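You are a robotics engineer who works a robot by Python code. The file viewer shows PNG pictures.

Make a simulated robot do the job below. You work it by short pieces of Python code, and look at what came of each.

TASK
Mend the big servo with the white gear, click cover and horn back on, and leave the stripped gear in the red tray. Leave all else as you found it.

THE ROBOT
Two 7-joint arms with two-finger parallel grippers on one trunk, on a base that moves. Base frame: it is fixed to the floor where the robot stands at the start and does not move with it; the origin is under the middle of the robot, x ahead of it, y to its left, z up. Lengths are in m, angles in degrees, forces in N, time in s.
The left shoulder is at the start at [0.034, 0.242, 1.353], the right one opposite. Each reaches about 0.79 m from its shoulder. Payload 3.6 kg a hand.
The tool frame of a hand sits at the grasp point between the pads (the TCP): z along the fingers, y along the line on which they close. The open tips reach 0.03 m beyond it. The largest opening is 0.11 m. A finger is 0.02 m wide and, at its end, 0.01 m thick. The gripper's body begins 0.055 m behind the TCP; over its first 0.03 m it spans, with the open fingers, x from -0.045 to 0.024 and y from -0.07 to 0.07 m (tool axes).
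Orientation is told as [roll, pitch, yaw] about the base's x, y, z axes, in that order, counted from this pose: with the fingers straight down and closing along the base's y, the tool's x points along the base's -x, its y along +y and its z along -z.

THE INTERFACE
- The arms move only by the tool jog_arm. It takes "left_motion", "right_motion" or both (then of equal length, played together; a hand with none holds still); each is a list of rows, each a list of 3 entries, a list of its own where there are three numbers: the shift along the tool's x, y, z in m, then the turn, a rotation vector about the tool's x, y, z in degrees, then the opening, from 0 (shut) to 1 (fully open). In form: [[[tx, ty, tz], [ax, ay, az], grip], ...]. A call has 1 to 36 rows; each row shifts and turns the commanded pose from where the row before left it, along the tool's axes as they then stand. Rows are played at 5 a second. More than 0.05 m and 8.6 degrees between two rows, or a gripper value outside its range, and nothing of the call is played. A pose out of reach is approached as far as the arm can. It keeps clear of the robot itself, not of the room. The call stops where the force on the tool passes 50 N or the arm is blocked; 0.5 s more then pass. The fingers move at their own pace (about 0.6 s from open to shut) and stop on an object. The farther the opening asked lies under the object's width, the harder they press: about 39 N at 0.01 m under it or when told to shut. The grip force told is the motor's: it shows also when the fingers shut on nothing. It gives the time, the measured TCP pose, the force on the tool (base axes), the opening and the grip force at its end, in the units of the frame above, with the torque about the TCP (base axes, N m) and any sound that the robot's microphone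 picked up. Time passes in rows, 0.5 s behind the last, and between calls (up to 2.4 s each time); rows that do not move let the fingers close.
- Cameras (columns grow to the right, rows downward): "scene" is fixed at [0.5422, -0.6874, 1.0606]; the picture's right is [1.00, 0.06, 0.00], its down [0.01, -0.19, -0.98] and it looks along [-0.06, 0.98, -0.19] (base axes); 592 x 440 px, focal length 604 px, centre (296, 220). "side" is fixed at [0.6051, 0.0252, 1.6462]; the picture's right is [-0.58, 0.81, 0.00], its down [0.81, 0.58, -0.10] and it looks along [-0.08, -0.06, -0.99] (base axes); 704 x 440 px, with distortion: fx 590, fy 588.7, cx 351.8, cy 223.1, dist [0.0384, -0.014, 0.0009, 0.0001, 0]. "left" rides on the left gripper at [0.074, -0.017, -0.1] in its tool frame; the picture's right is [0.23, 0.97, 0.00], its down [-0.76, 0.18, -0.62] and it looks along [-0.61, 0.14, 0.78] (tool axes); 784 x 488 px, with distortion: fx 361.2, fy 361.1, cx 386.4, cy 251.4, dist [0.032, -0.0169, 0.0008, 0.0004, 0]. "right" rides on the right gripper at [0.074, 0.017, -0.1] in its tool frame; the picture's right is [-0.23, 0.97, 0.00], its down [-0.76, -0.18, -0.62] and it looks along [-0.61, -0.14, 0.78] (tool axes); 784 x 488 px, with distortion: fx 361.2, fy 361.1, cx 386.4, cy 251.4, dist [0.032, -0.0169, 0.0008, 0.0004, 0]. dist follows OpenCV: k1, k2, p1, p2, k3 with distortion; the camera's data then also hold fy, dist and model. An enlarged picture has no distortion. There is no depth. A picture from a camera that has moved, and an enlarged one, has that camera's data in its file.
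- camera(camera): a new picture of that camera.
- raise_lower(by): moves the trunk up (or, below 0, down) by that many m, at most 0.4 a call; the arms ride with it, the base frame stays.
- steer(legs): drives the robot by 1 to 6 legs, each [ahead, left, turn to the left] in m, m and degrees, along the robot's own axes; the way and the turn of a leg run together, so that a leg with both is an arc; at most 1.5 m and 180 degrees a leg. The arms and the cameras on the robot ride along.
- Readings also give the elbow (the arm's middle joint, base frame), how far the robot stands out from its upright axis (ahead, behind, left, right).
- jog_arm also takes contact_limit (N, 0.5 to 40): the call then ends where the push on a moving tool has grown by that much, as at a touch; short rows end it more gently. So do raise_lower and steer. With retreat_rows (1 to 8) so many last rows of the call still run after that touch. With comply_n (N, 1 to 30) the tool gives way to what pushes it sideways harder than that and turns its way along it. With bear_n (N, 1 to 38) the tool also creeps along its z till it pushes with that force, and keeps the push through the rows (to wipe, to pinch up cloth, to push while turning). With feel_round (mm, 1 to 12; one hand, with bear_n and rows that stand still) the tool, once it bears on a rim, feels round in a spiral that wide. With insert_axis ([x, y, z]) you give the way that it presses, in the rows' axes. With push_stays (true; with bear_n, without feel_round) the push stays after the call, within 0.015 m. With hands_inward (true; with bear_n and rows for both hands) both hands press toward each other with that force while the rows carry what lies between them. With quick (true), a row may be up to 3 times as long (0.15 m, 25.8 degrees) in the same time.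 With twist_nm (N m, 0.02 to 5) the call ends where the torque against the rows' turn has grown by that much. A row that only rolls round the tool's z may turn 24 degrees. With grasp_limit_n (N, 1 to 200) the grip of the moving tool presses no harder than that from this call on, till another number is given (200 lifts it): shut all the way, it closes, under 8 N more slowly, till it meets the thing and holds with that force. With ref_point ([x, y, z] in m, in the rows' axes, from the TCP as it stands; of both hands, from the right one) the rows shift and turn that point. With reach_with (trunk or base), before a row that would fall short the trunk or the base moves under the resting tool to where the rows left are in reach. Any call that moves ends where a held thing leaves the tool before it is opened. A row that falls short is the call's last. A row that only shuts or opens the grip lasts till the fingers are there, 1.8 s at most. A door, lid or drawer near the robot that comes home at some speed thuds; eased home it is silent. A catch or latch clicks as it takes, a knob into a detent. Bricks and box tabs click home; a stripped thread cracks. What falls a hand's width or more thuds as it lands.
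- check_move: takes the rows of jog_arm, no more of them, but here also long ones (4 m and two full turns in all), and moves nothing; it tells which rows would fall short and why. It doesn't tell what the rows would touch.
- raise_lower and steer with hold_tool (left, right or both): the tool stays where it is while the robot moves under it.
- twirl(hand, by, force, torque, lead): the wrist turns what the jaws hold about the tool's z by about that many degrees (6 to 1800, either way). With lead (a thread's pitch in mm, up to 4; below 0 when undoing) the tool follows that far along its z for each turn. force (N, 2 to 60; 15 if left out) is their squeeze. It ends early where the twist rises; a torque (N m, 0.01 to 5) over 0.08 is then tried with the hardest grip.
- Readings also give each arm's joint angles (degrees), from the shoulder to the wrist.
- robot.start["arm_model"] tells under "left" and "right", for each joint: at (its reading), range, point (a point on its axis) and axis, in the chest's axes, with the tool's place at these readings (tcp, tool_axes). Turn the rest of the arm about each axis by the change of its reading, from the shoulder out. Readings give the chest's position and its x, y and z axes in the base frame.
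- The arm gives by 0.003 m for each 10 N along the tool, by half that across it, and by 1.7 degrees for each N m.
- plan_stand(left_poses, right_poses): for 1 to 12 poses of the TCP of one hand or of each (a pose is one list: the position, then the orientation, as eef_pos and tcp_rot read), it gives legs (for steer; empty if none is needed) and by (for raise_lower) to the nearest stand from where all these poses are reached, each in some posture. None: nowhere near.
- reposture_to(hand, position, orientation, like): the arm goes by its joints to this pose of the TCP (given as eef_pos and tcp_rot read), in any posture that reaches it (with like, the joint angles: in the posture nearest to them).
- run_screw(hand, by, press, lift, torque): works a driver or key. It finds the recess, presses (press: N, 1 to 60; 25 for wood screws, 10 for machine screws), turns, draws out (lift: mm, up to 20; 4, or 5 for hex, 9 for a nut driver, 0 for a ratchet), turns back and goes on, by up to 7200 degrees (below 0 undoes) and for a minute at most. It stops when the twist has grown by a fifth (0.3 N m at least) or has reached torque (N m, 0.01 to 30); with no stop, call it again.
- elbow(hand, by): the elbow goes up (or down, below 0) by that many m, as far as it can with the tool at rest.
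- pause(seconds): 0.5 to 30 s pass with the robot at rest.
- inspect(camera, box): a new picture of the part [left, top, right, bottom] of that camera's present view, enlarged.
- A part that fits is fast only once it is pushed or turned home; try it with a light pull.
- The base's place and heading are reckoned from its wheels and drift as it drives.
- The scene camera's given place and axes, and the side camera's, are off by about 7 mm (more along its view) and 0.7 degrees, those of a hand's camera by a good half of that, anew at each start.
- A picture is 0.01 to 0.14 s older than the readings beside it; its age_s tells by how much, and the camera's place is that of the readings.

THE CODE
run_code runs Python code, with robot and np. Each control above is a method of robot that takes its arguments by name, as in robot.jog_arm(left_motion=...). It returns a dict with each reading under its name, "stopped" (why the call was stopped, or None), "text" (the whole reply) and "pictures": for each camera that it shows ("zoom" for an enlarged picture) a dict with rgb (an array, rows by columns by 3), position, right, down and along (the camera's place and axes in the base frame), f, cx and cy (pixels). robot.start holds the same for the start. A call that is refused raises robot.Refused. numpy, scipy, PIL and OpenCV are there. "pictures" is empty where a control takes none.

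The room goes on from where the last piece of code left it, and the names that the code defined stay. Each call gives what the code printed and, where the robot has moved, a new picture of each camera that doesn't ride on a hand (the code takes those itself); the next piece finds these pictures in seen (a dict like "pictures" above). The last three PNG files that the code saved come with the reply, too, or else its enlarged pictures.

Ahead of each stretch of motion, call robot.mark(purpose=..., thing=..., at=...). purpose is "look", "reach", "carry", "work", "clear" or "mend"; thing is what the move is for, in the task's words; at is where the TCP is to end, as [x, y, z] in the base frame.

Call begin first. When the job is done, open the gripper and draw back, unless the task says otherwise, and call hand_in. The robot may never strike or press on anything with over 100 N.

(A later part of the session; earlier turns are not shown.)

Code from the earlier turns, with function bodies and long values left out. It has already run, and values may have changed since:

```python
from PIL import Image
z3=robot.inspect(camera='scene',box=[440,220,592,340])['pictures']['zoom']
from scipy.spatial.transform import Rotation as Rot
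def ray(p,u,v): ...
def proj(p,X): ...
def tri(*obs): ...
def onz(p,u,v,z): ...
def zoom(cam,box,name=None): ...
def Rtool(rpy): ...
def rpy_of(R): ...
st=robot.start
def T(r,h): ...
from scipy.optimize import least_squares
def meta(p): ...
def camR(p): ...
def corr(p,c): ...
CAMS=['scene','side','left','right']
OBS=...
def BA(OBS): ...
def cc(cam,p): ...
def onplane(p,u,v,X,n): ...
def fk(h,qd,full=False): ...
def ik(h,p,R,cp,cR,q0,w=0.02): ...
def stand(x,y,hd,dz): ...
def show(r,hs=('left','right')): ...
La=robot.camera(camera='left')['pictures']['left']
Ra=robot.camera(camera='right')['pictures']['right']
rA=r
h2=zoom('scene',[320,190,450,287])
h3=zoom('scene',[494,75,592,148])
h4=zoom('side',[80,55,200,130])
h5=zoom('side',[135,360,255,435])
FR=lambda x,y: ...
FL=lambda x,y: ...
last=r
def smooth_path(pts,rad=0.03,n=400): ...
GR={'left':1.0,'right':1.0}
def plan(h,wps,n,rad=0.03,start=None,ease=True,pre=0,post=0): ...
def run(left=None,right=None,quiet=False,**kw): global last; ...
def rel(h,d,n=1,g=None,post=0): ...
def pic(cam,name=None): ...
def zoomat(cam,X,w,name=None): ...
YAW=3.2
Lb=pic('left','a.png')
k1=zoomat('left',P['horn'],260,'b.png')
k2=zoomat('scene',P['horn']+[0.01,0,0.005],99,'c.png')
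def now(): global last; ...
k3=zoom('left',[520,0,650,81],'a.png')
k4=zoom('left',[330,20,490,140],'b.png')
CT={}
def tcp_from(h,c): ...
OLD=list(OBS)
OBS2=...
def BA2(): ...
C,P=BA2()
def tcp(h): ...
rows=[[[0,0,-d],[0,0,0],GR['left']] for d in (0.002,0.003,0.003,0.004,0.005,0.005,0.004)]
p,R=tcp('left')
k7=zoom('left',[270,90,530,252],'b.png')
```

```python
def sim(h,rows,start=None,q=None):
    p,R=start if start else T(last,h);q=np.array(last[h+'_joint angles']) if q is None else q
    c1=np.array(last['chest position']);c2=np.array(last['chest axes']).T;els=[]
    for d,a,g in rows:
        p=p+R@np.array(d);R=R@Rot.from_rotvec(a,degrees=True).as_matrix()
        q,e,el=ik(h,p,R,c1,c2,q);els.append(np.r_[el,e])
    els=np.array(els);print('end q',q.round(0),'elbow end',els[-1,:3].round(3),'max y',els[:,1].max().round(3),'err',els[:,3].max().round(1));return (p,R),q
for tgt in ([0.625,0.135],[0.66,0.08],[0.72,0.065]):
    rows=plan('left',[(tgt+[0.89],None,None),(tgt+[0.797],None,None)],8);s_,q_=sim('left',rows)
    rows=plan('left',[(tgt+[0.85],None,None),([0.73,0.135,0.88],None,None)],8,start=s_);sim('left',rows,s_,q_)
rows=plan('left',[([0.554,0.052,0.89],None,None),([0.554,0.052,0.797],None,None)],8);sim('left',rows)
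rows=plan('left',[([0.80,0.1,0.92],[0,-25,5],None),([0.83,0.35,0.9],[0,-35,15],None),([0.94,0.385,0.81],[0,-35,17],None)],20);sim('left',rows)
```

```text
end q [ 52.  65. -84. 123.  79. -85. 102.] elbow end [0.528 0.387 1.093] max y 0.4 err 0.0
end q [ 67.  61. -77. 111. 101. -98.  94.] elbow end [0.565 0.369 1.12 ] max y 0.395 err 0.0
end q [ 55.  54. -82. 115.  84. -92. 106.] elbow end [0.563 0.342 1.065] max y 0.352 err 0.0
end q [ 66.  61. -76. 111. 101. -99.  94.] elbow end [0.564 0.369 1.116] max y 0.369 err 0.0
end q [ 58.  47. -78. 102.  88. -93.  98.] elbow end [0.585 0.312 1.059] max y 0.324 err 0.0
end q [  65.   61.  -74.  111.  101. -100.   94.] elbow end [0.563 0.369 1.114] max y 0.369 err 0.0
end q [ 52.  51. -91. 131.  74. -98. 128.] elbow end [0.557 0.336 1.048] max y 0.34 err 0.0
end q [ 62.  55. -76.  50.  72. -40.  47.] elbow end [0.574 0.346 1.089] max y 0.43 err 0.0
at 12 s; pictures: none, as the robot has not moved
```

```python
robot.mark(purpose='carry',thing='horn',at=[0.665,0.088,0.790])
rows=plan('left',[([0.665,0.088,0.886],[0,0,YAW],None),([0.665,0.088,0.796],None,None)],9,rad=0.045,start=tcp('left'))
r=run(left=rows)
r=run(left=[[[0,0,0.0015],[0,0,0],GR['left']] for _ in range(6)],contact_limit=3)
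p,R=tcp('left');print(p,rpy_of(R))
k9=zoom('left',[270,90,530,252],'b.png')
```

```text
t 14.5 stopped: None
  left [0.6661, 0.0862, 0.7964] [0.3, 0.0, 3.6] F [-0.6, 0.2, -0.4] T [0.01, 0.02, 0.02] w 0.0327 g 39.1 q [55.8, 53.9, -81.3, 113.8, 84.3, -92.1, 104.6] el [0.5601, 0.3453, 1.0656]
  >> ["left joints allow a turn about the tool's z of: [270.0, -70.0]"]
t 16.4 stopped: stopped in row 6 (left hand): the force on the tool changed by as much as was asked; the commanded pose now lies on the row's line, as far along as the tool got
  left [0.6664, 0.0855, 0.7891] [0.2, 0.0, 3.6] F [-1.0, 0.8, 1.4] T [-0.06, 0.03, -0.01] w 0.0326 g 38.8 q [55.3, 53.4, -81.3, 112.7, 83.6, -91.2, 103.7] el [0.5641, 0.3407, 1.0624]
  >> ["left joints allow a turn about the tool's z of: [270.0, -70.0]", "stopped in row 6 (left hand): the force on the tool changed by as much as was asked; the commanded pose now lies on the row's line, as far along as the tool got"]
[0.6675 0.0864 0.7903] [0.0473 0.0549 3.5591]
at 16 s; pictures: scene, side, b.png
```

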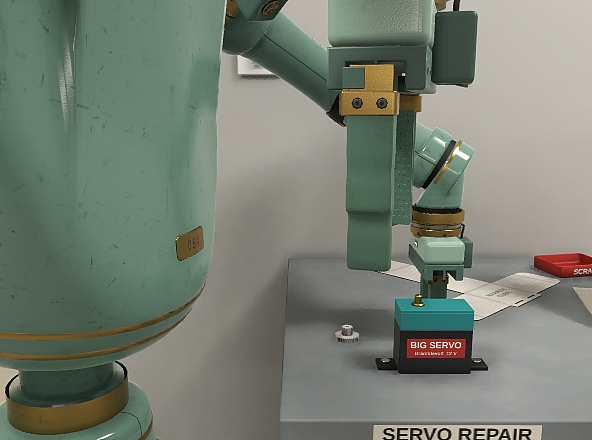

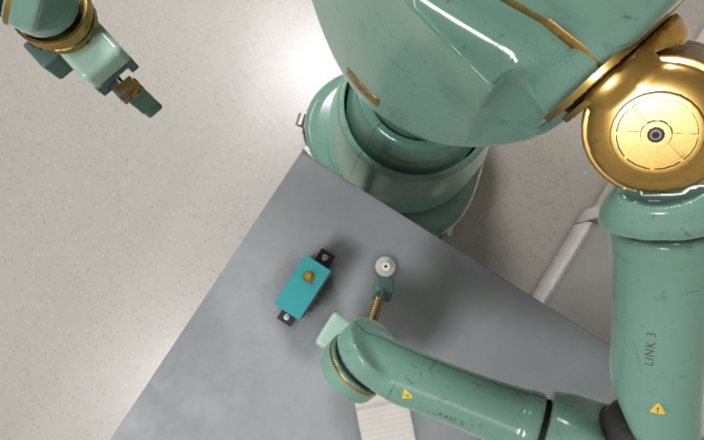

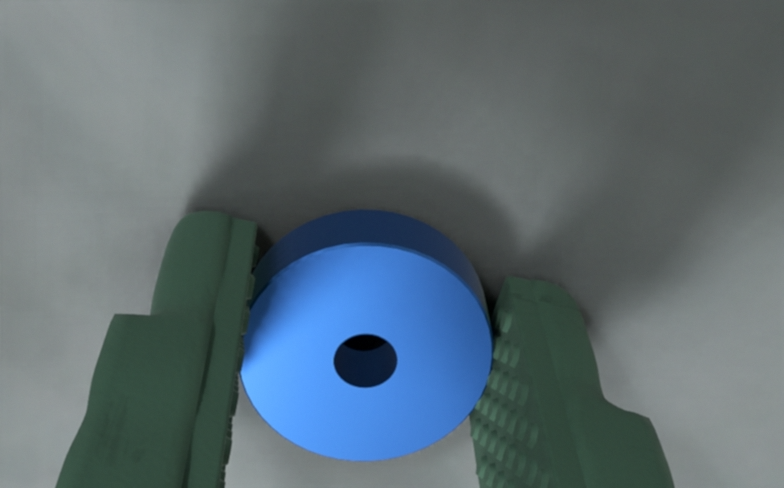

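```python
YAW=3.5
HORN_SET=np.array([0.667,0.086,0.7897])
robot.mark(purpose='clear',thing='horn',at=[0.667,0.086,0.79])
r=run(left=[[[0,0,0],[0,0,0],0.44]],quiet=True)
robot.mark(purpose='reach',thing='cover',at=[0.6484,-0.025,0.846])
lr=plan('left',[([0.667,0.086,0.845],[0,0,YAW],None),([0.715,0.135,0.865],None,None)],8,rad=0.03,start=tcp('left'),post=4)
rr=plan('right',[([0.6484,-0.026,0.925],[0,0,YAW],0.54),([0.6484,-0.025,0.880],None,None)],12,rad=0.03,start=tcp('right'))
print(robot.check_move(left_motion=lr,right_motion=rr)['text'])
r=run(left=lr,right=rr)
p,R=tcp('right');print(p,rpy_of(R))
rC=r
Rc=pic('right','a.png');m1=zoomat('right',[0.648,-0.025,0.833],330,'b.png');m2=zoom('scene',[385,262,484,336],'c.png')
```

```text
every row is in reach
t 20.5 stopped: None
  left [0.7136, 0.1335, 0.8632] [-0.1, -0.2, 3.3] F [-0.6, -0.7, -0.4] T [0.0, -0.02, -0.04] w 0.0487 g 0.0 q [63.5, 61.8, -76.5, 112.8, 98.0, -96.7, 95.1] el [0.5579, 0.3727, 1.1115]
  right [0.6495, -0.025, 0.8814] [0.0, 0.0, 3.5] F [0.5, 0.2, 0.5] T [0.04, -0.01, 0.01] w 0.0597 g 0.0 q [79.1, -11.2, -94.1, 76.8, -140.1, 103.4, -138.1] el [0.5594, -0.298, 1.1023]
  >> ["left joints allow a turn about the tool's z of: [270.0, -70.0]", "right joints allow a turn about the tool's z of: [320.0, -40.0]"]
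[ 0.6491 -0.0256  0.8794] [-0.0153 -0.0383  3.578 ]
at 21 s; pictures: scene, side, a.png, b.png, c.png
```

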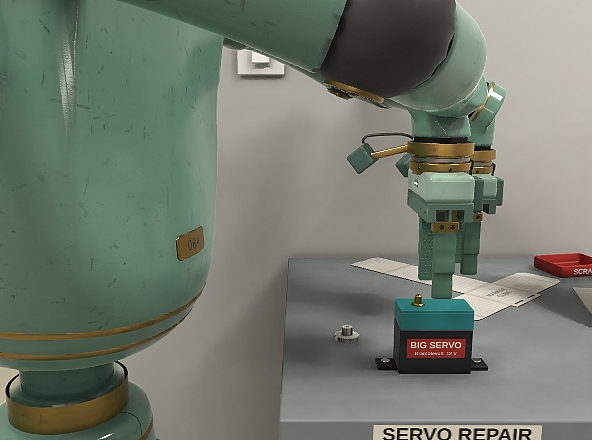

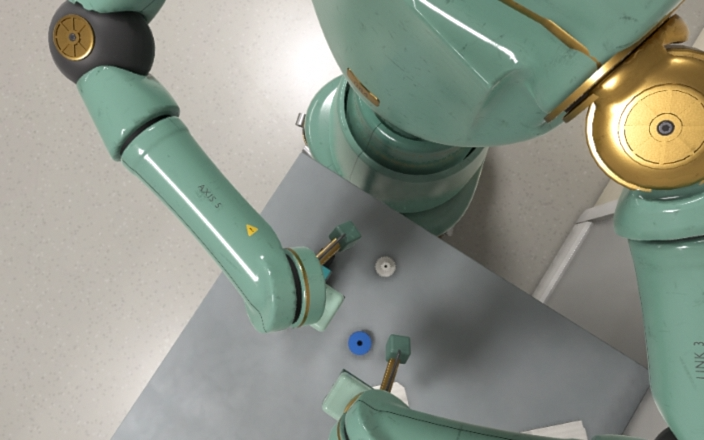

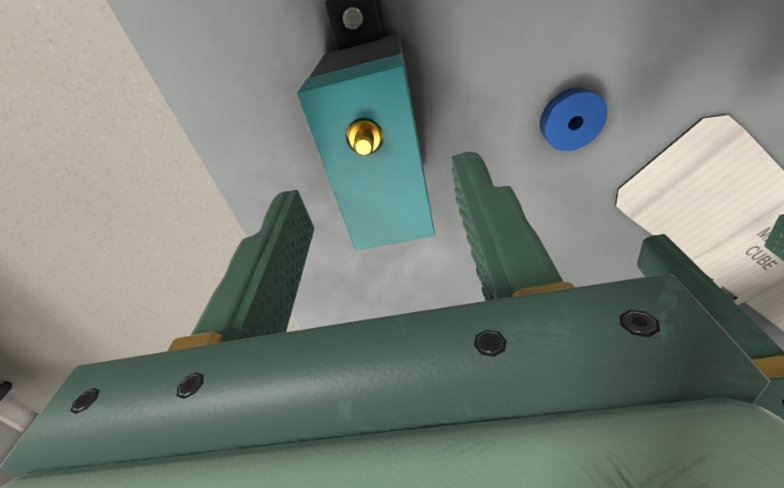

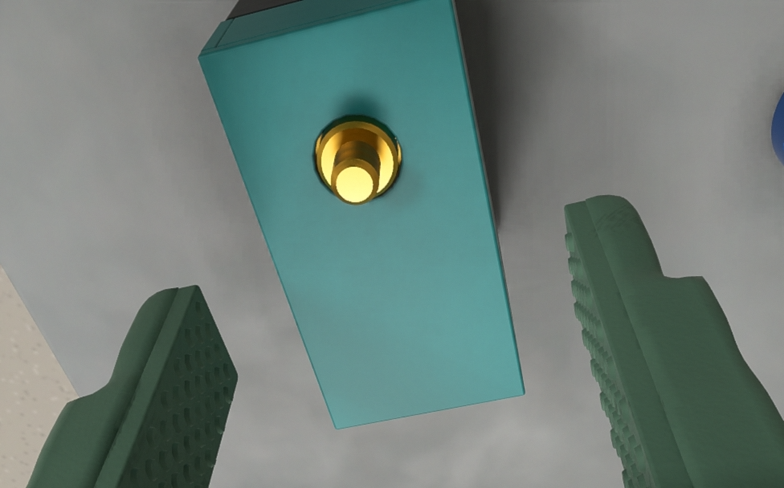

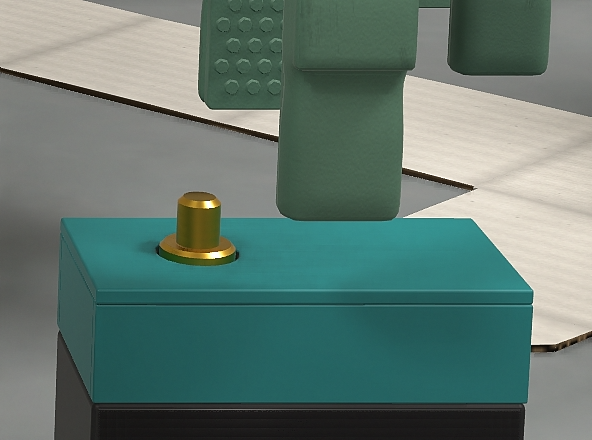

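```python
for h,sg,samples in(('left',-1,[(st,st['pictures']['left']),(rA,La),(rC,pic('left'))]),('right',1,[(st,st['pictures']['right']),(rA,Ra),(rC,Rc)])):
    ts=[];Rs=[]
    for r_,c in samples:
        p,R=T(r_,h);ts.append(R.T@(c['position']-p));Rs.append(R.T@camR(c))
    print(h,np.mean(ts,0));CT[h]=(np.array([0.0738,sg*0.0173,-0.1]),Rot.from_matrix(np.array(Rs)).mean().as_matrix())
def tcp(h):
    a,A=tcp_from(h,pic(h));b,B=T(last,h)
    return (a+b)/2,Rot.from_matrix(np.array([A,B])).mean().as_matrix()
pr,Rr=tcp('right');print(pr,rpy_of(Rr))
m3=zoom('right',[280,0,460,112],'a.png')
OBS2+=[('right',meta(m1),198.5,57,'c00',0.0004),('right',meta(m1),336,429.5,'c10',0.0004),('right',meta(m1),525,395,'c11',0.0004),('right',meta(Rc),404,64,'c01',0.0006),('right',meta(Rc),352.5,18.5,'bolt',0.0006),('right',meta(m1),354.5,184,'shaft',0.0003),('scene',meta(m2),199.5,195.5,'shaft',0.0003),('left',meta(k1),417,249,'shaft',0.0003),
('scene',meta(m2),341,221,FR(0,-0.0389),0.0005),('scene',meta(m2),207,109,FR(0.0097,0.0299),0.0005),('right',meta(m1),219,331,FR(0,-0.0299),0.0006)]
C,P=BA2()
cen=np.mean([P[k] for k in('c00','c01','c10','c11')],0);print('centre',cen,np.degrees(np.arctan2(*(P['c10']+P['c11']-P['c00']-P['c01'])[[1,0]])))
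```

```text
left [ 0.0734 -0.0178 -0.0997]
right [ 0.0737  0.0182 -0.1001]
[ 0.6494 -0.0246  0.8812] [-0.016  -0.031   3.5064]
cost 44.515433703678674 off [0.0001 0.0018 0.0011]
[0.8 0.1 0.4 1.2 1.  1.  0.4 0.5 0.4 0.3 0.7 0.7 0.5 2.1 0.6 0.5 0.8 0.1
 0.7 0.1 0.1 0.1 0.2 0.2 0.2 0.2 0.8 0.2 0.7 1.3 0.3 2.6 0.8 0.7 2.9 0.7
 0.8 1.3 1.2 1.8 0.8 2.4 1.5 0.4 0.3 0.6 0.4 2.3 0.5 0.3 0.2 0.7 0.7 1.
 1.1 1.3 0.4 0.9 0.3 0.2 0.4 2.2 3.1 1.2]
scene [-5.5054  4.6911  6.0442] [-0.2224 -0.453  -0.1903]
side [ 1.4277 -0.1583 -2.4461] [-0.1136 -0.0947 -0.6649]
left [-1.8505  0.8267 -2.7296] [-0.3035 -0.0167  0.0311]
right [3.5321 0.8156 3.887 ] [-0.0504 -0.169  -0.0304]
bolt [ 0.5966 -0.0293  0.7671]
c00 [ 0.6105 -0.049   0.8329]
c01 [ 0.6079 -0.0074  0.8328]
c10 [ 0.6897 -0.0442  0.833 ]
c11 [ 0.6871 -0.0027  0.833 ]
card [0.9221 0.2853 0.762 ]
gear [0.5548 0.0515 0.7758]
horn [ 0.6312 -0.027   0.8456]
shaft [ 0.6312 -0.027   0.8446]
tc [ 0.4873 -0.1544  0.757 ]
tf [0.4495 0.4591 0.756 ]
centre [ 0.6488 -0.0258  0.8329] 3.4240325203720454
at 21 s; pictures: a.png
```

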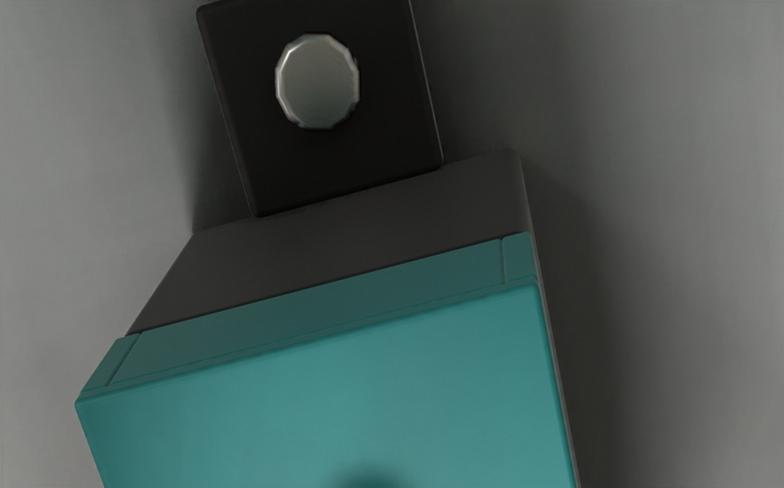

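```python
rows=plan('right',[([0.6488,-0.0258,0.8455],[0,0,3.45],0.50)],4,start=tcp('right'))+[[[0,0,0],[0,0,0],0.25]]
r=run(right=rows)
p,R=tcp('right');print(p,rpy_of(R));COVER_GRASP=(p,R)
m4=zoom('right',[230,10,560,290],'b.png');m5=zoom('scene',[385,272,484,346],'c.png')
```

```text
t 22.1 stopped: None
  right [0.6469, -0.0261, 0.8459] [-0.3, 0.2, 3.5] F [-0.5, -2.5, -0.5] T [0.0, 0.01, -0.05] w 0.0415 g 39.3 q [75.5, -11.7, -96.5, 73.4, -140.9, 99.4, -137.9] el [0.554, -0.2924, 1.0849]
  >> ["right joints allow a turn about the tool's z of: [320.0, -40.0]"]
[ 0.6477 -0.0263  0.8466] [-0.2454  0.1628  3.4552]
at 22 s; pictures: scene, side, b.png, c.png
```

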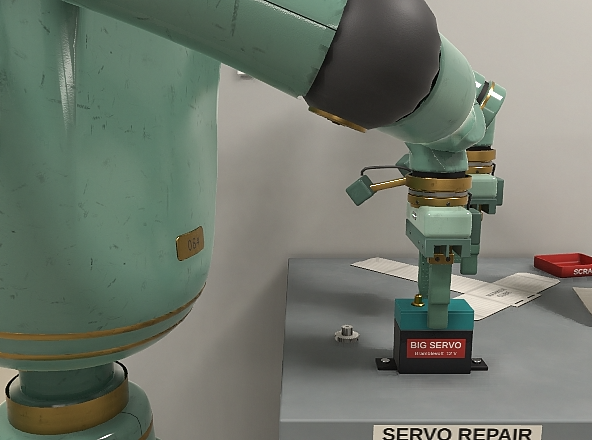

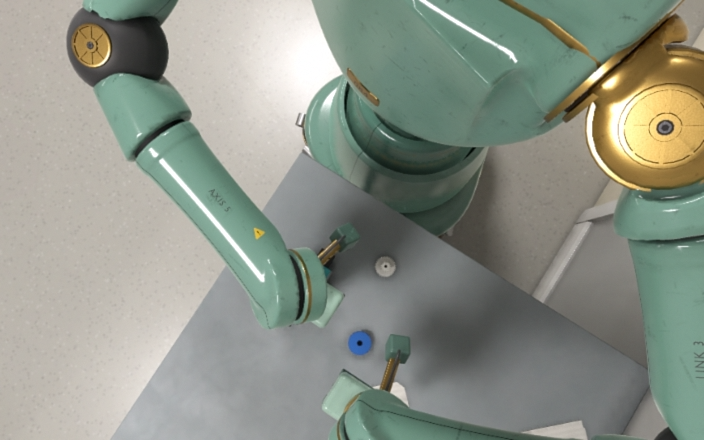

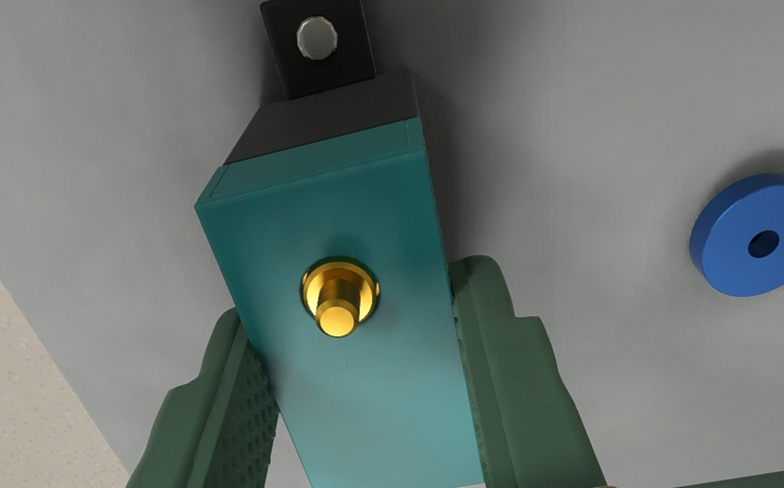

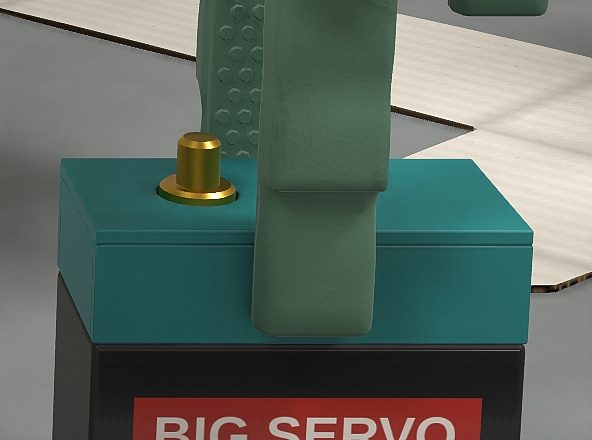

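```python
robot.mark(purpose='work',thing='cover',at=[0.648,-0.0263,0.895])
rows=[[[0,-0.0003 if i==0 else 0,-d],[0,0,0],GR['right']] for i,d in enumerate((0.002,0.003,0.003,0.004,0.005,0.007,0.009,0.009,0.006,0.002))]
r=run(right=rows)
p,R=tcp('right');print(p,rpy_of(R));COVER_UP=(p,R)
m6=zoom('right',[230,10,560,290],'b.png');m7=zoom('scene',[370,245,500,342],'c.png')
```

```text
t 24.4 stopped: None
  right [0.6469, -0.0252, 0.8961] [-0.2, 0.2, 3.5] F [0.3, 0.2, -0.2] T [0.01, 0.0, 0.02] w 0.0414 g 39.2 q [80.8, -10.9, -93.3, 78.2, -139.2, 105.0, -138.2] el [0.561, -0.2993, 1.1127]
  >> ["right joints allow a turn about the tool's z of: [320.0, -40.0]", 'heard: pop']
[ 0.6481 -0.0247  0.8964] [-0.1708  0.1839  3.4549]
at 24 s; pictures: scene, side, b.png, c.png
```

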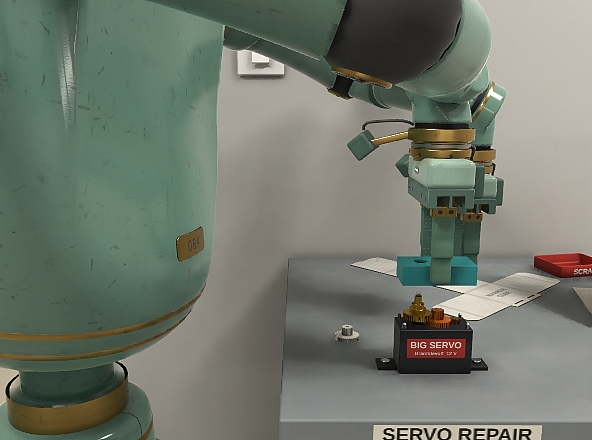

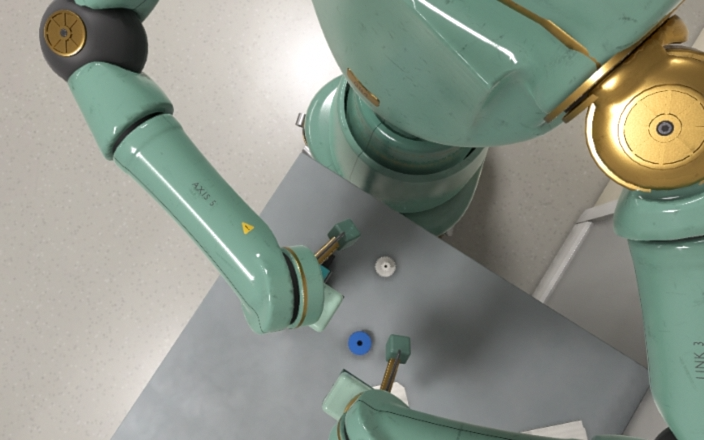

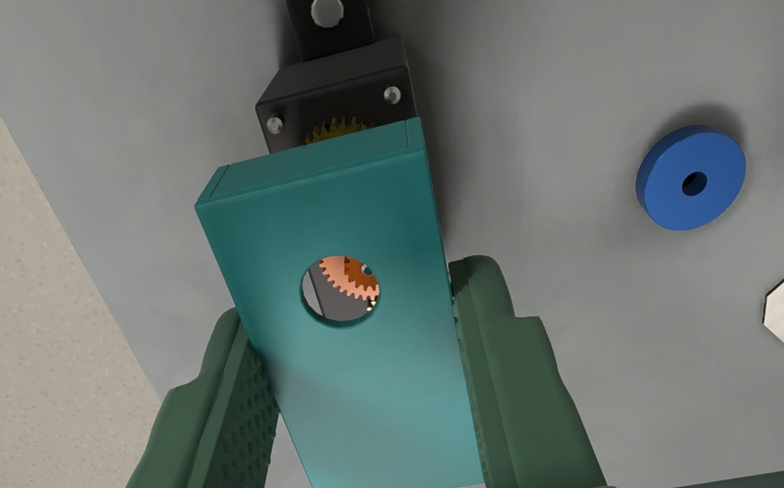

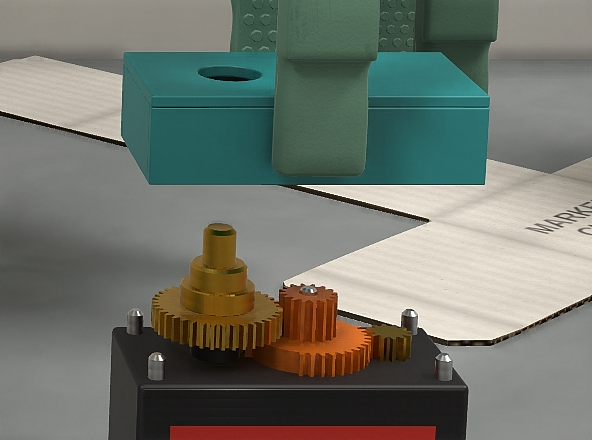

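```python
n1=zoom('scene',[385,275,483,348])
Image.fromarray(n1['rgb']).resize((1480,1100),Image.LANCZOS).save('a.png')
n2=pic('left','b.png')
n3=zoom('right',[320,20,450,101],'c.png')
```

```text
at 24 s; pictures: a.png, b.png, c.png
```

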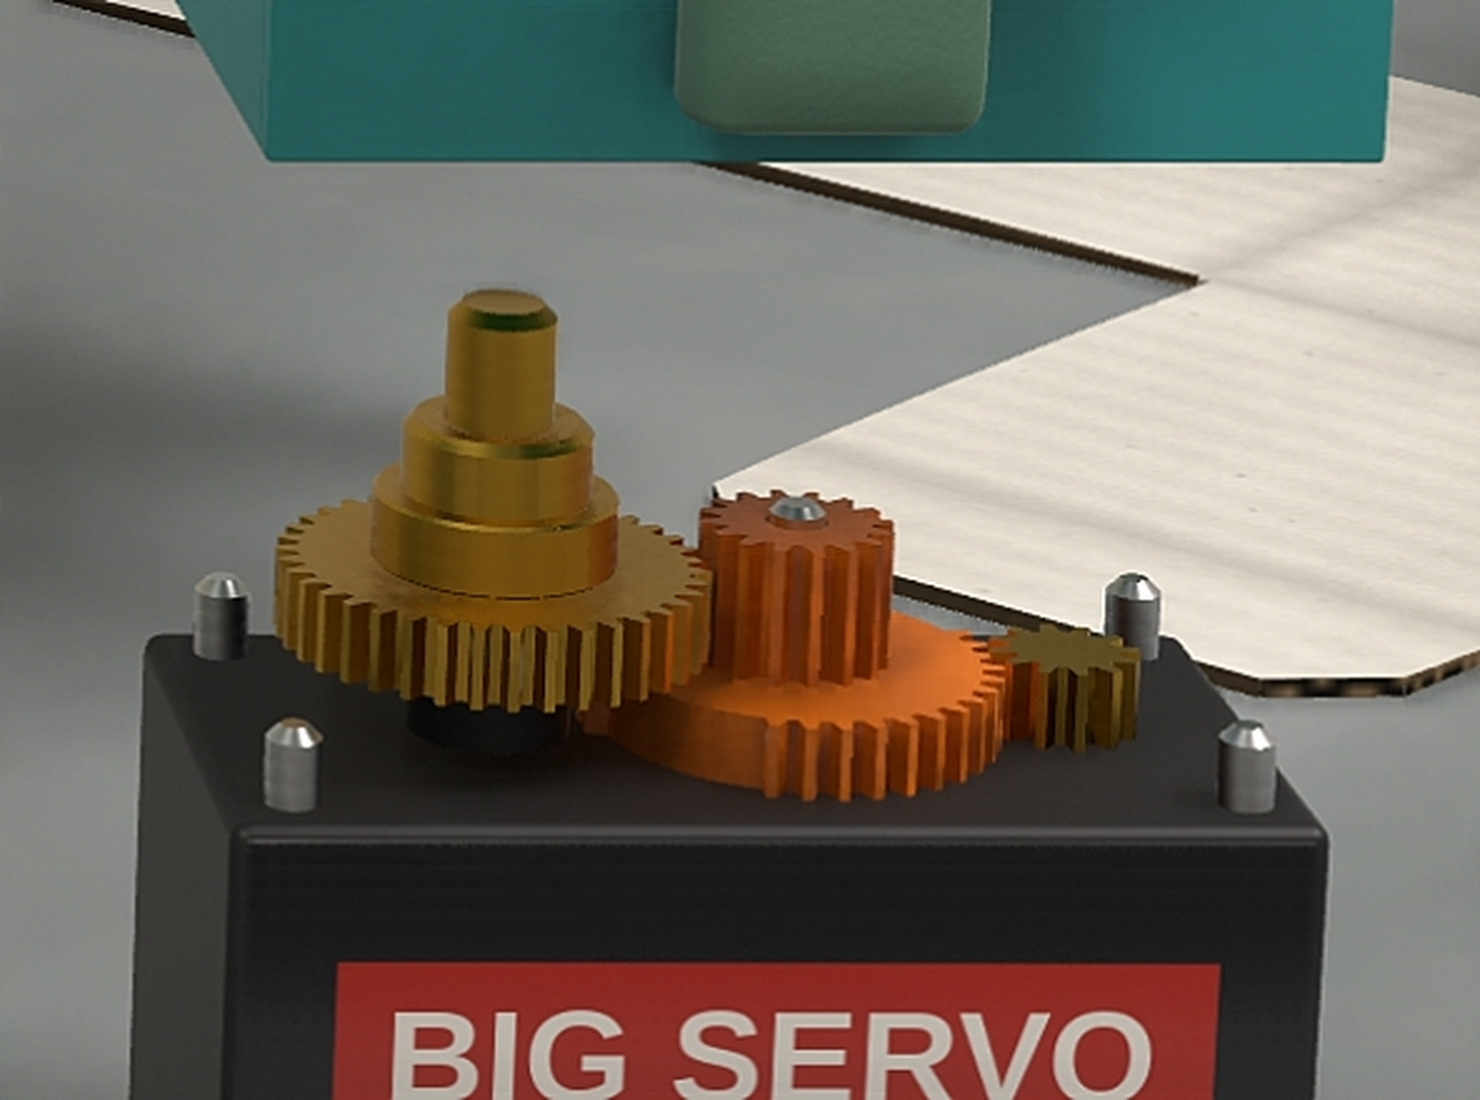

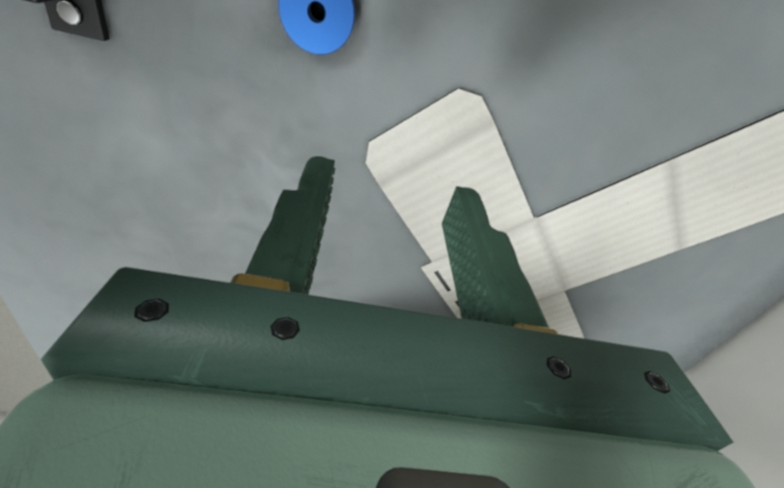

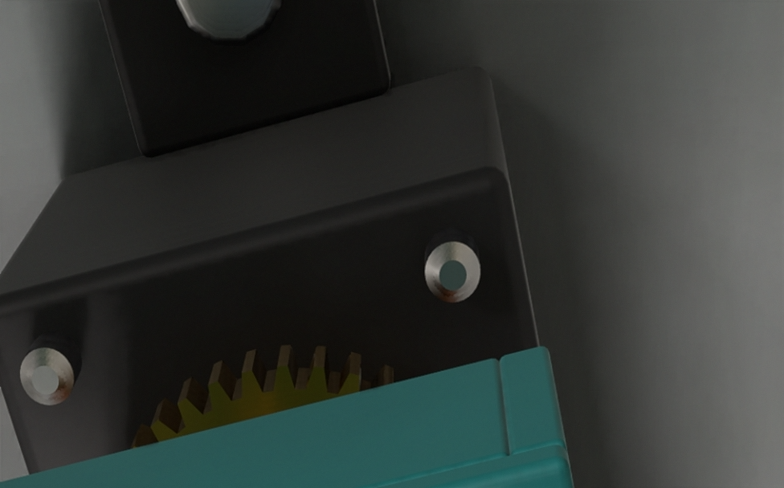

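```python
YAW=3.45
ex=np.array([np.cos(np.radians(YAW)),np.sin(np.radians(YAW)),0]);ey=np.array([-ex[1],ex[0],0]);ez=np.array([0,0,1.])
q=cc('scene',n1)
def mid(u,v,off=0,q=None,k=2.5): return onplane(q,(u+.5)/k-.5,(v+.5)/k-.5,cen+ey*off,ey)
for nme,uv,off in [('shaft top',(503,300),0),('pin top',(797,500),0),('pinion top',(797,520),0),('pinion L',(699,520),0),('pinion R',(894,520),0),('pinion base front',(810,686),-0.007),('wheel top front',(830,725),-0.0158),('wheel bot front',(828,799),-0.0158),('motor',(1065,648),0),
 ('out L',(275,560),0),('out R',(714,560),0),('out top front',(520,628),-0.0163),('out bot front',(518,711),-0.0163),('hub L',(371,500),0),('hub R',(619,500),0),('hub top front',(510,532),-0.009),('hub bot front',(510,598),-0.009),('sh L',(402,440),0),('sh R',(595,440),0),('sh top front',(510,458),-0.007),('shaft L',(447,340),0),('shaft R',(557,340),0),('boss bot',(500,752),-0.006),('boss L',(408,725),0),('boss R',(570,725),0),('pinL',(770,515),0),('pinR',(824,515),0)]:
    X=mid(*uv,off,q);print(nme,X,round((X-cen)@ex*1000,1))
```

```text
shaft top [ 0.6312 -0.0269  0.8445] -17.6
pin top [ 0.6537 -0.0255  0.829 ] 5.0
pinion top [ 0.6538 -0.0255  0.8275] 5.0
pinion L [ 0.6465 -0.026   0.8275] -2.3
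pinion R [ 0.661  -0.0251  0.8275] 12.3
pinion base front [ 0.6541 -0.0325  0.817 ] 4.9
wheel top front [ 0.6541 -0.0413  0.8173] 4.3
wheel bot front [ 0.6542 -0.0413  0.8116] 4.5
motor [ 0.6742 -0.0243  0.8175] 25.5
out L [ 0.6151 -0.0279  0.8242] -33.8
out R [ 0.6478 -0.0259  0.8243] -1.0
out top front [ 0.6311 -0.0432  0.8249] -18.7
out bot front [ 0.6312 -0.0432  0.8185] -18.6
hub L [ 0.622  -0.0274  0.8289] -26.8
hub R [ 0.6405 -0.0263  0.829 ] -8.3
hub top front [ 0.6311 -0.0359  0.8296] -18.2
hub bot front [ 0.6313 -0.0359  0.8245] -18.0
sh L [ 0.6242 -0.0273  0.8336] -24.7
sh R [ 0.6385 -0.0264  0.8337] -10.3
sh top front [ 0.6312 -0.0339  0.8347] -18.0
shaft L [ 0.6272 -0.0271  0.8414] -21.6
shaft R [ 0.6354 -0.0266  0.8414] -13.4
boss bot [ 0.6315 -0.0329  0.8114] -17.6
boss L [ 0.6255 -0.0272  0.8113] -23.4
boss R [ 0.6376 -0.0265  0.8113] -11.2
pinL [ 0.6518 -0.0256  0.8279] 3.0
pinR [ 0.6558 -0.0254  0.8279] 7.0
at 24 s; pictures: none, as the robot has not moved
```

```python
OUT=cen-0.0176*ex;MID=cen+0.005*ex;MOT=cen+0.0255*ex
robot.mark(purpose='carry',thing='cover',at=[0.58,-0.107,0.795])
rows=plan('right',[([0.58,-0.107,0.893],[0,0,YAW],None),([0.58,-0.107,0.800],None,None)],9,rad=0.035,start=tcp('right'))
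ck=robot.check_move(right_motion=rows)['text'];print(ck);sim('right',rows)
if 'every row' in ck:
    r=run(right=rows)
    r=run(right=[[[0,0,0.002],[0,0,0],GR['right']] for _ in range(5)],contact_limit=3)
    COVER_SET=tcp('right');print(COVER_SET[0],rpy_of(COVER_SET[1]))
    o1=zoom('side',[250,244,368,318],'a.png');o2=zoom('right',[230,10,560,290],'b.png')
```

```text
every row is in reach
end q [  69.    6. -101.   98. -150.   98. -128.] elbow end [ 0.532 -0.387  1.048] max y -0.306 err 0.0
t 26.7 stopped: None
  right [0.5785, -0.1096, 0.7999] [0.0, -0.2, 3.5] F [0.3, 0.1, 0.6] T [0.01, 0.01, 0.0] w 0.0414 g 39.2 q [71.7, 5.8, -103.6, 98.2, -147.1, 94.6, -125.2] el [0.5355, -0.3847, 1.0583]
  >> ["right joints allow a turn about the tool's z of: [310.0, -70.0]"]
t 28.2 stopped: stopped in row 5 (right hand): the force on the tool changed by as much as was asked; the commanded pose now lies on the row's line, as far along as the tool got
  right [0.5795, -0.1073, 0.7951] [0.0, -0.1, 3.5] F [0.7, 0.5, 1.1] T [-0.04, 0.06, 0.01] w 0.0414 g 38.2 q [73.0, 5.0, -105.7, 97.1, -144.7, 91.8, -123.6] el [0.5403, -0.3827, 1.061]
  >> ["right joints allow a turn about the tool's z of: [310.0, -70.0]", "stopped in row 5 (right hand): the force on the tool changed by as much as was asked; the commanded pose now lies on the row's line, as far along as the tool got"]
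[ 0.5797 -0.1075  0.7945] [ 0.0101 -0.0848  3.4914]
at 28 s; pictures: scene, side, a.png, b.png
```

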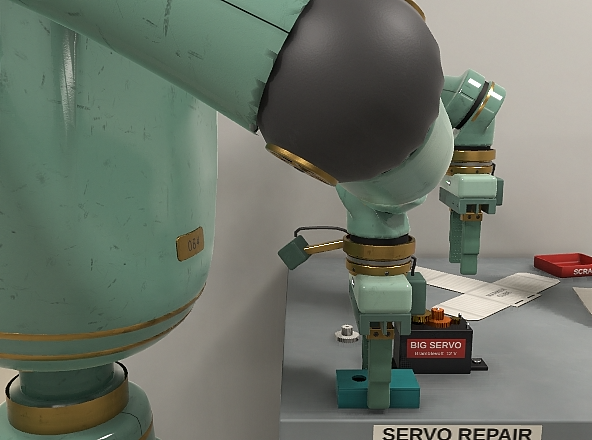

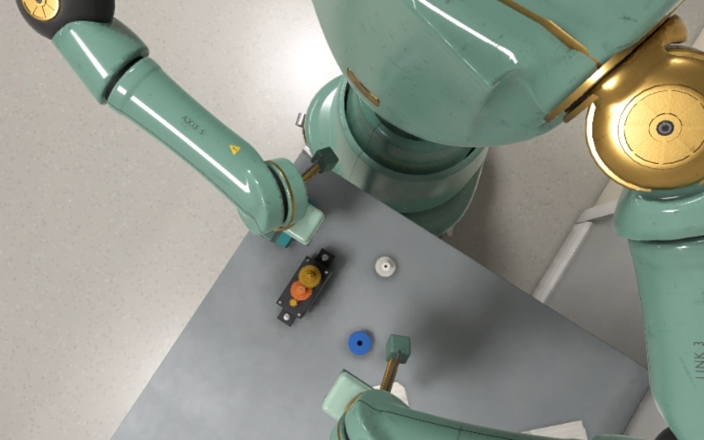

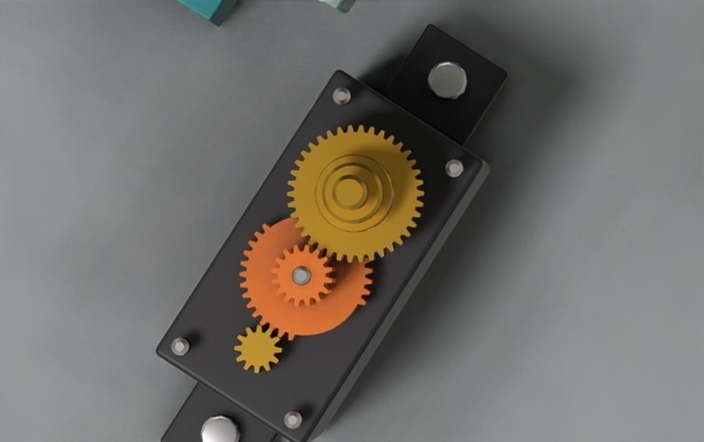

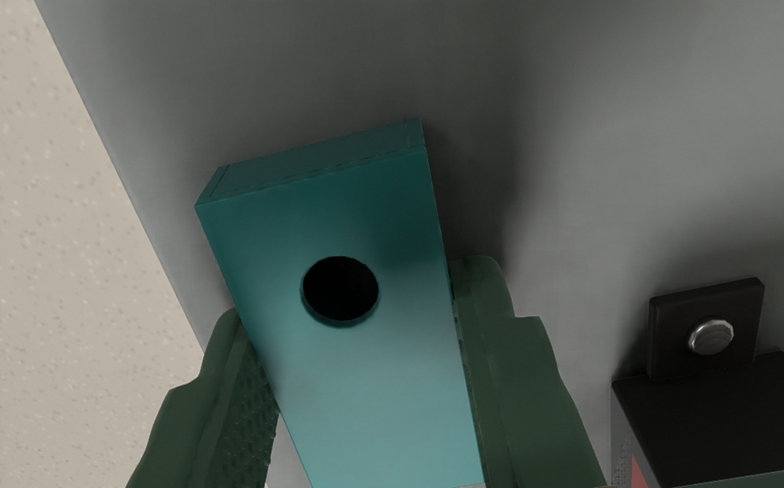

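```python
print(onz(cc('side',o1),349,191,0.8445),onz(cc('side',o1),301.5,275.5,0.829),OUT,MID)
robot.mark(purpose='clear',thing='cover',at=[0.58,-0.107,0.795])
r=run(right=[[[0,0,0],[0,0,0],0.48]],quiet=True)
robot.mark(purpose='reach',thing='output gear',at=[OUT[0],OUT[1],0.8555])
rows=plan('right',[([0.58,-0.107,0.895],[0,0,YAW],None),([OUT[0],OUT[1],0.895],None,0.29),([OUT[0],OUT[1],0.862],None,None)],11,rad=[0.04,0.015],start=tcp('right'))
r=run(right=rows)
p,R=tcp('right');print(p,rpy_of(R))
o3=zoom('right',[270,100,490,237],'b.png');o4=zoom('scene',[385,275,483,348],'c.png')
print(proj(cc('right',o3),[OUT[0],OUT[1],0.8445]))
```

```text
[ 0.6311 -0.0273  0.8445] [ 0.6537 -0.0256  0.829 ] [ 0.6312 -0.0269  0.8329] [ 0.6538 -0.0255  0.8329]
t 31.5 stopped: None
  right [0.6332, -0.0291, 0.863] [0.1, -0.2, 3.4] F [-0.5, -0.2, -0.7] T [-0.02, 0.02, 0.02] w 0.0337 g 0.0 q [80.2, -10.3, -99.6, 79.9, -135.6, 97.1, -131.6] el [0.5614, -0.3028, 1.1091]
  >> ["right joints allow a turn about the tool's z of: [320.0, -50.0]"]
[ 0.6332 -0.0286  0.8625] [ 0.0675 -0.1217  3.3674]
[391.936 380.958]
at 32 s; pictures: scene, side, b.png, c.png
```

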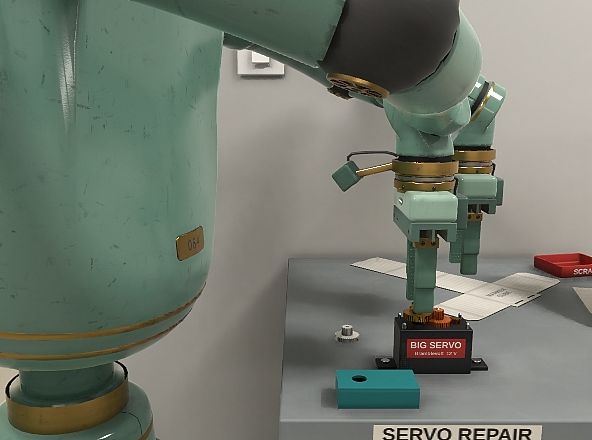

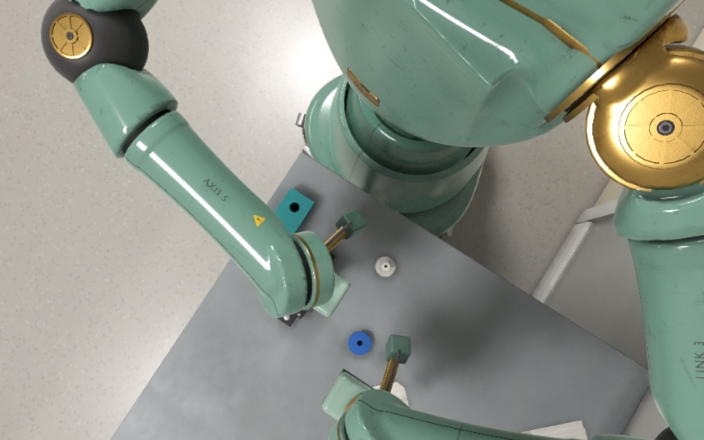

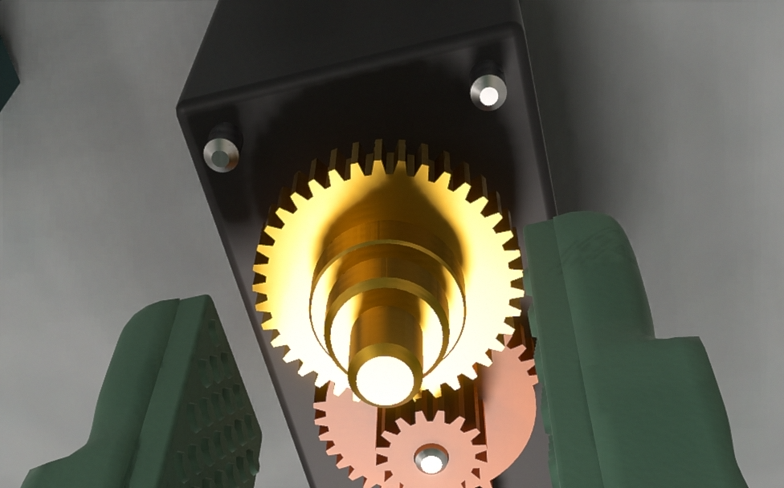

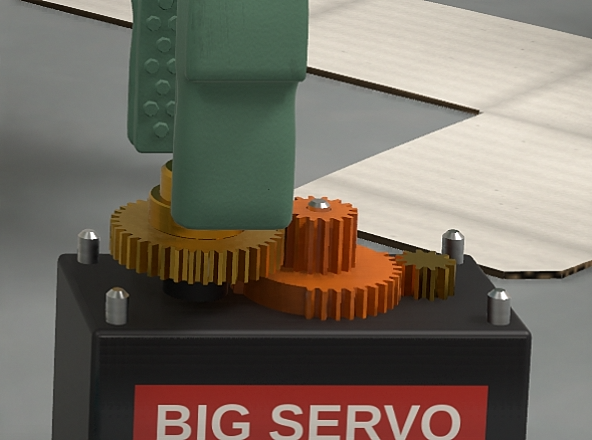

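```python
def tcam(h,p):
    q=meta(p);q['position']=CT[h][0];q['right'],q['down'],q['along']=CT[h][1].T;return corr(q,C[h])
def intool(h,p,u,v,z): return onz(tcam(h,p),u,v,z)
print('cover hole in tool',intool('right',o2,340,289.5,0.0136)*1000,'corners',intool('right',o2,194,208,0.0136)*1000,intool('right',o2,427,149,0.0136)*1000)
print('horn hole in tool',intool('left',k7,365.5,360,0.8661-0.8456)*1000)
print('shaft now',intool('right',o3,384,380,0.8625-0.8445)*1000,'pin',intool('right',o3,432,465,0.8625-0.829)*1000)
q=cc('scene',o4);print('near finger',mid(235,229,-0.0015-0.0168-0.009,q,1),'far finger corner',mid(137,153,-0.0015+0.0168,q,1))
```

```text
cover hole in tool [16.8201 -0.1466 13.6   ] corners [ 37.9715 -21.0982  13.6   ] [38.3666 20.805  13.6   ]
horn hole in tool [-1.0714  0.251  20.5   ]
shaft now [ 1.8613  0.36   18.    ] pin [-20.5529   0.5268  33.5   ]
near finger [ 0.6341 -0.0541  0.833 ] far finger corner [ 0.6216 -0.0121  0.8329]
at 32 s; pictures: none, as the robot has not moved
```

```python
r=run(right=[[[0.001,0.0002,0.004],[0,0,0],0.26],[[0,0,0.0032],[0,0,0],0.24],[[0,0,0],[0,0,0],0.05]])
p,R=tcp('right');print(p,rpy_of(R));OUT_GRASP=(p,R)
o5=zoom('right',[270,100,490,237],'b.png');o6=zoom('scene',[385,275,483,348],'c.png')
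```

```text
t 32.8 stopped: None
  right [0.6315, -0.0264, 0.8556] [0.1, -0.1, 3.4] F [-0.9, -0.5, 0.1] T [-0.04, 0.0, 0.0] w 0.0171 g 38.8 q [78.6, -10.5, -99.2, 79.1, -137.2, 97.6, -132.3] el [0.5584, -0.3027, 1.0994]
  >> ["right joints allow a turn about the tool's z of: [320.0, -50.0]"]
[ 0.6317 -0.0264  0.8561] [ 0.0052 -0.0588  3.4006]
at 33 s; pictures: scene, side, b.png, c.png
```

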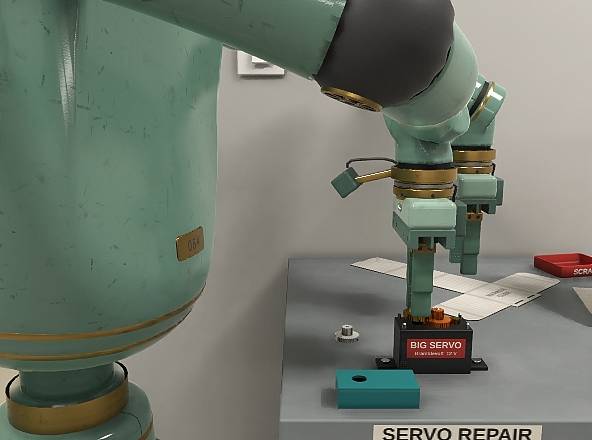

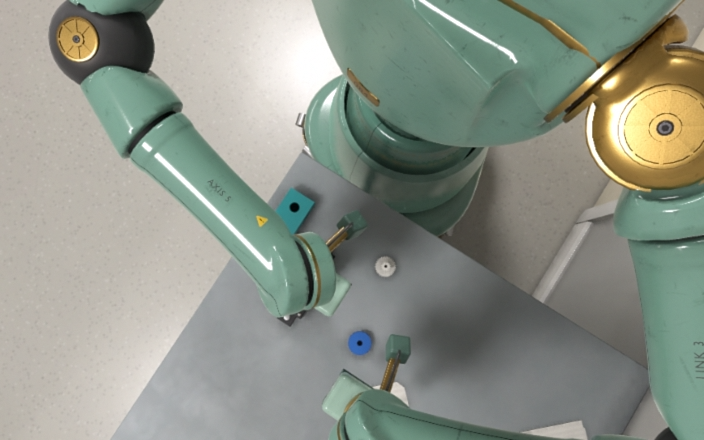

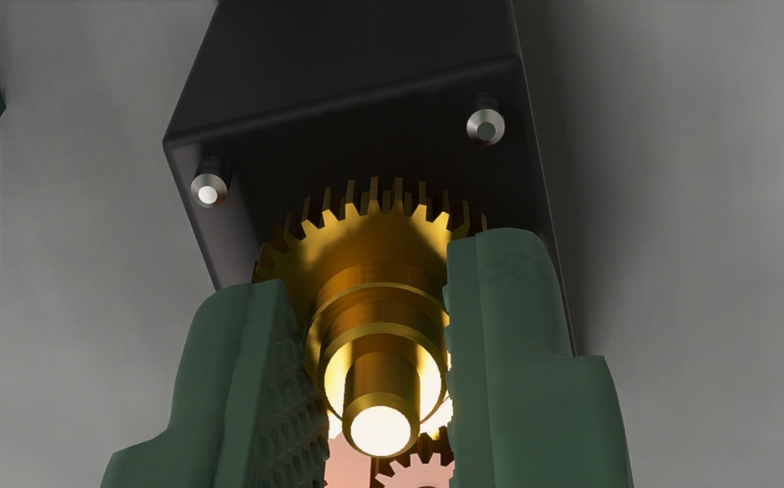

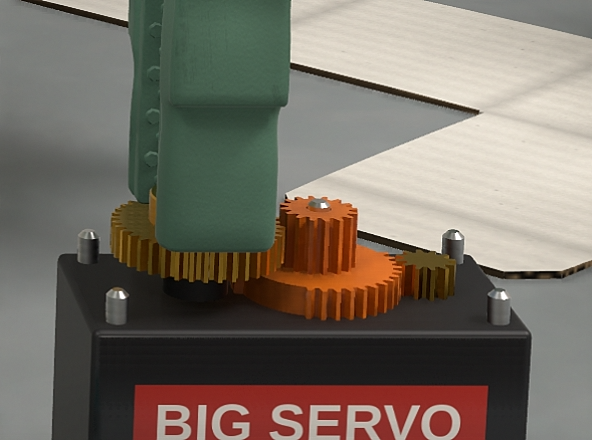

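```python
robot.mark(purpose='carry',thing='output gear',at=[0.56,-0.22,0.95])
rows=[[[0,0,-d],[0,0,0],GR['right']] for d in (0.002,0.004,0.005,0.007,0.008,0.006)]
r=run(right=rows)
p,R=tcp('right');print(p,rpy_of(R));OUT_UP=(p,R)
o7=zoom('right',[270,100,490,237],'b.png');o8=zoom('scene',[385,275,483,348],'c.png')
```

```text
t 34.5 stopped: None
  right [0.6299, -0.0273, 0.8866] [0.1, -0.1, 3.4] F [0.2, 0.6, -0.6] T [0.02, 0.0, 0.03] w 0.0171 g 38.9 q [82.5, -9.8, -97.7, 82.8, -135.2, 100.3, -131.5] el [0.5661, -0.3091, 1.1148]
  >> ["right joints allow a turn about the tool's z of: [320.0, -50.0]"]
[ 0.63   -0.0279  0.8866] [ 0.0228 -0.0807  3.3596]
at 34 s; pictures: scene, side, b.png, c.png
```

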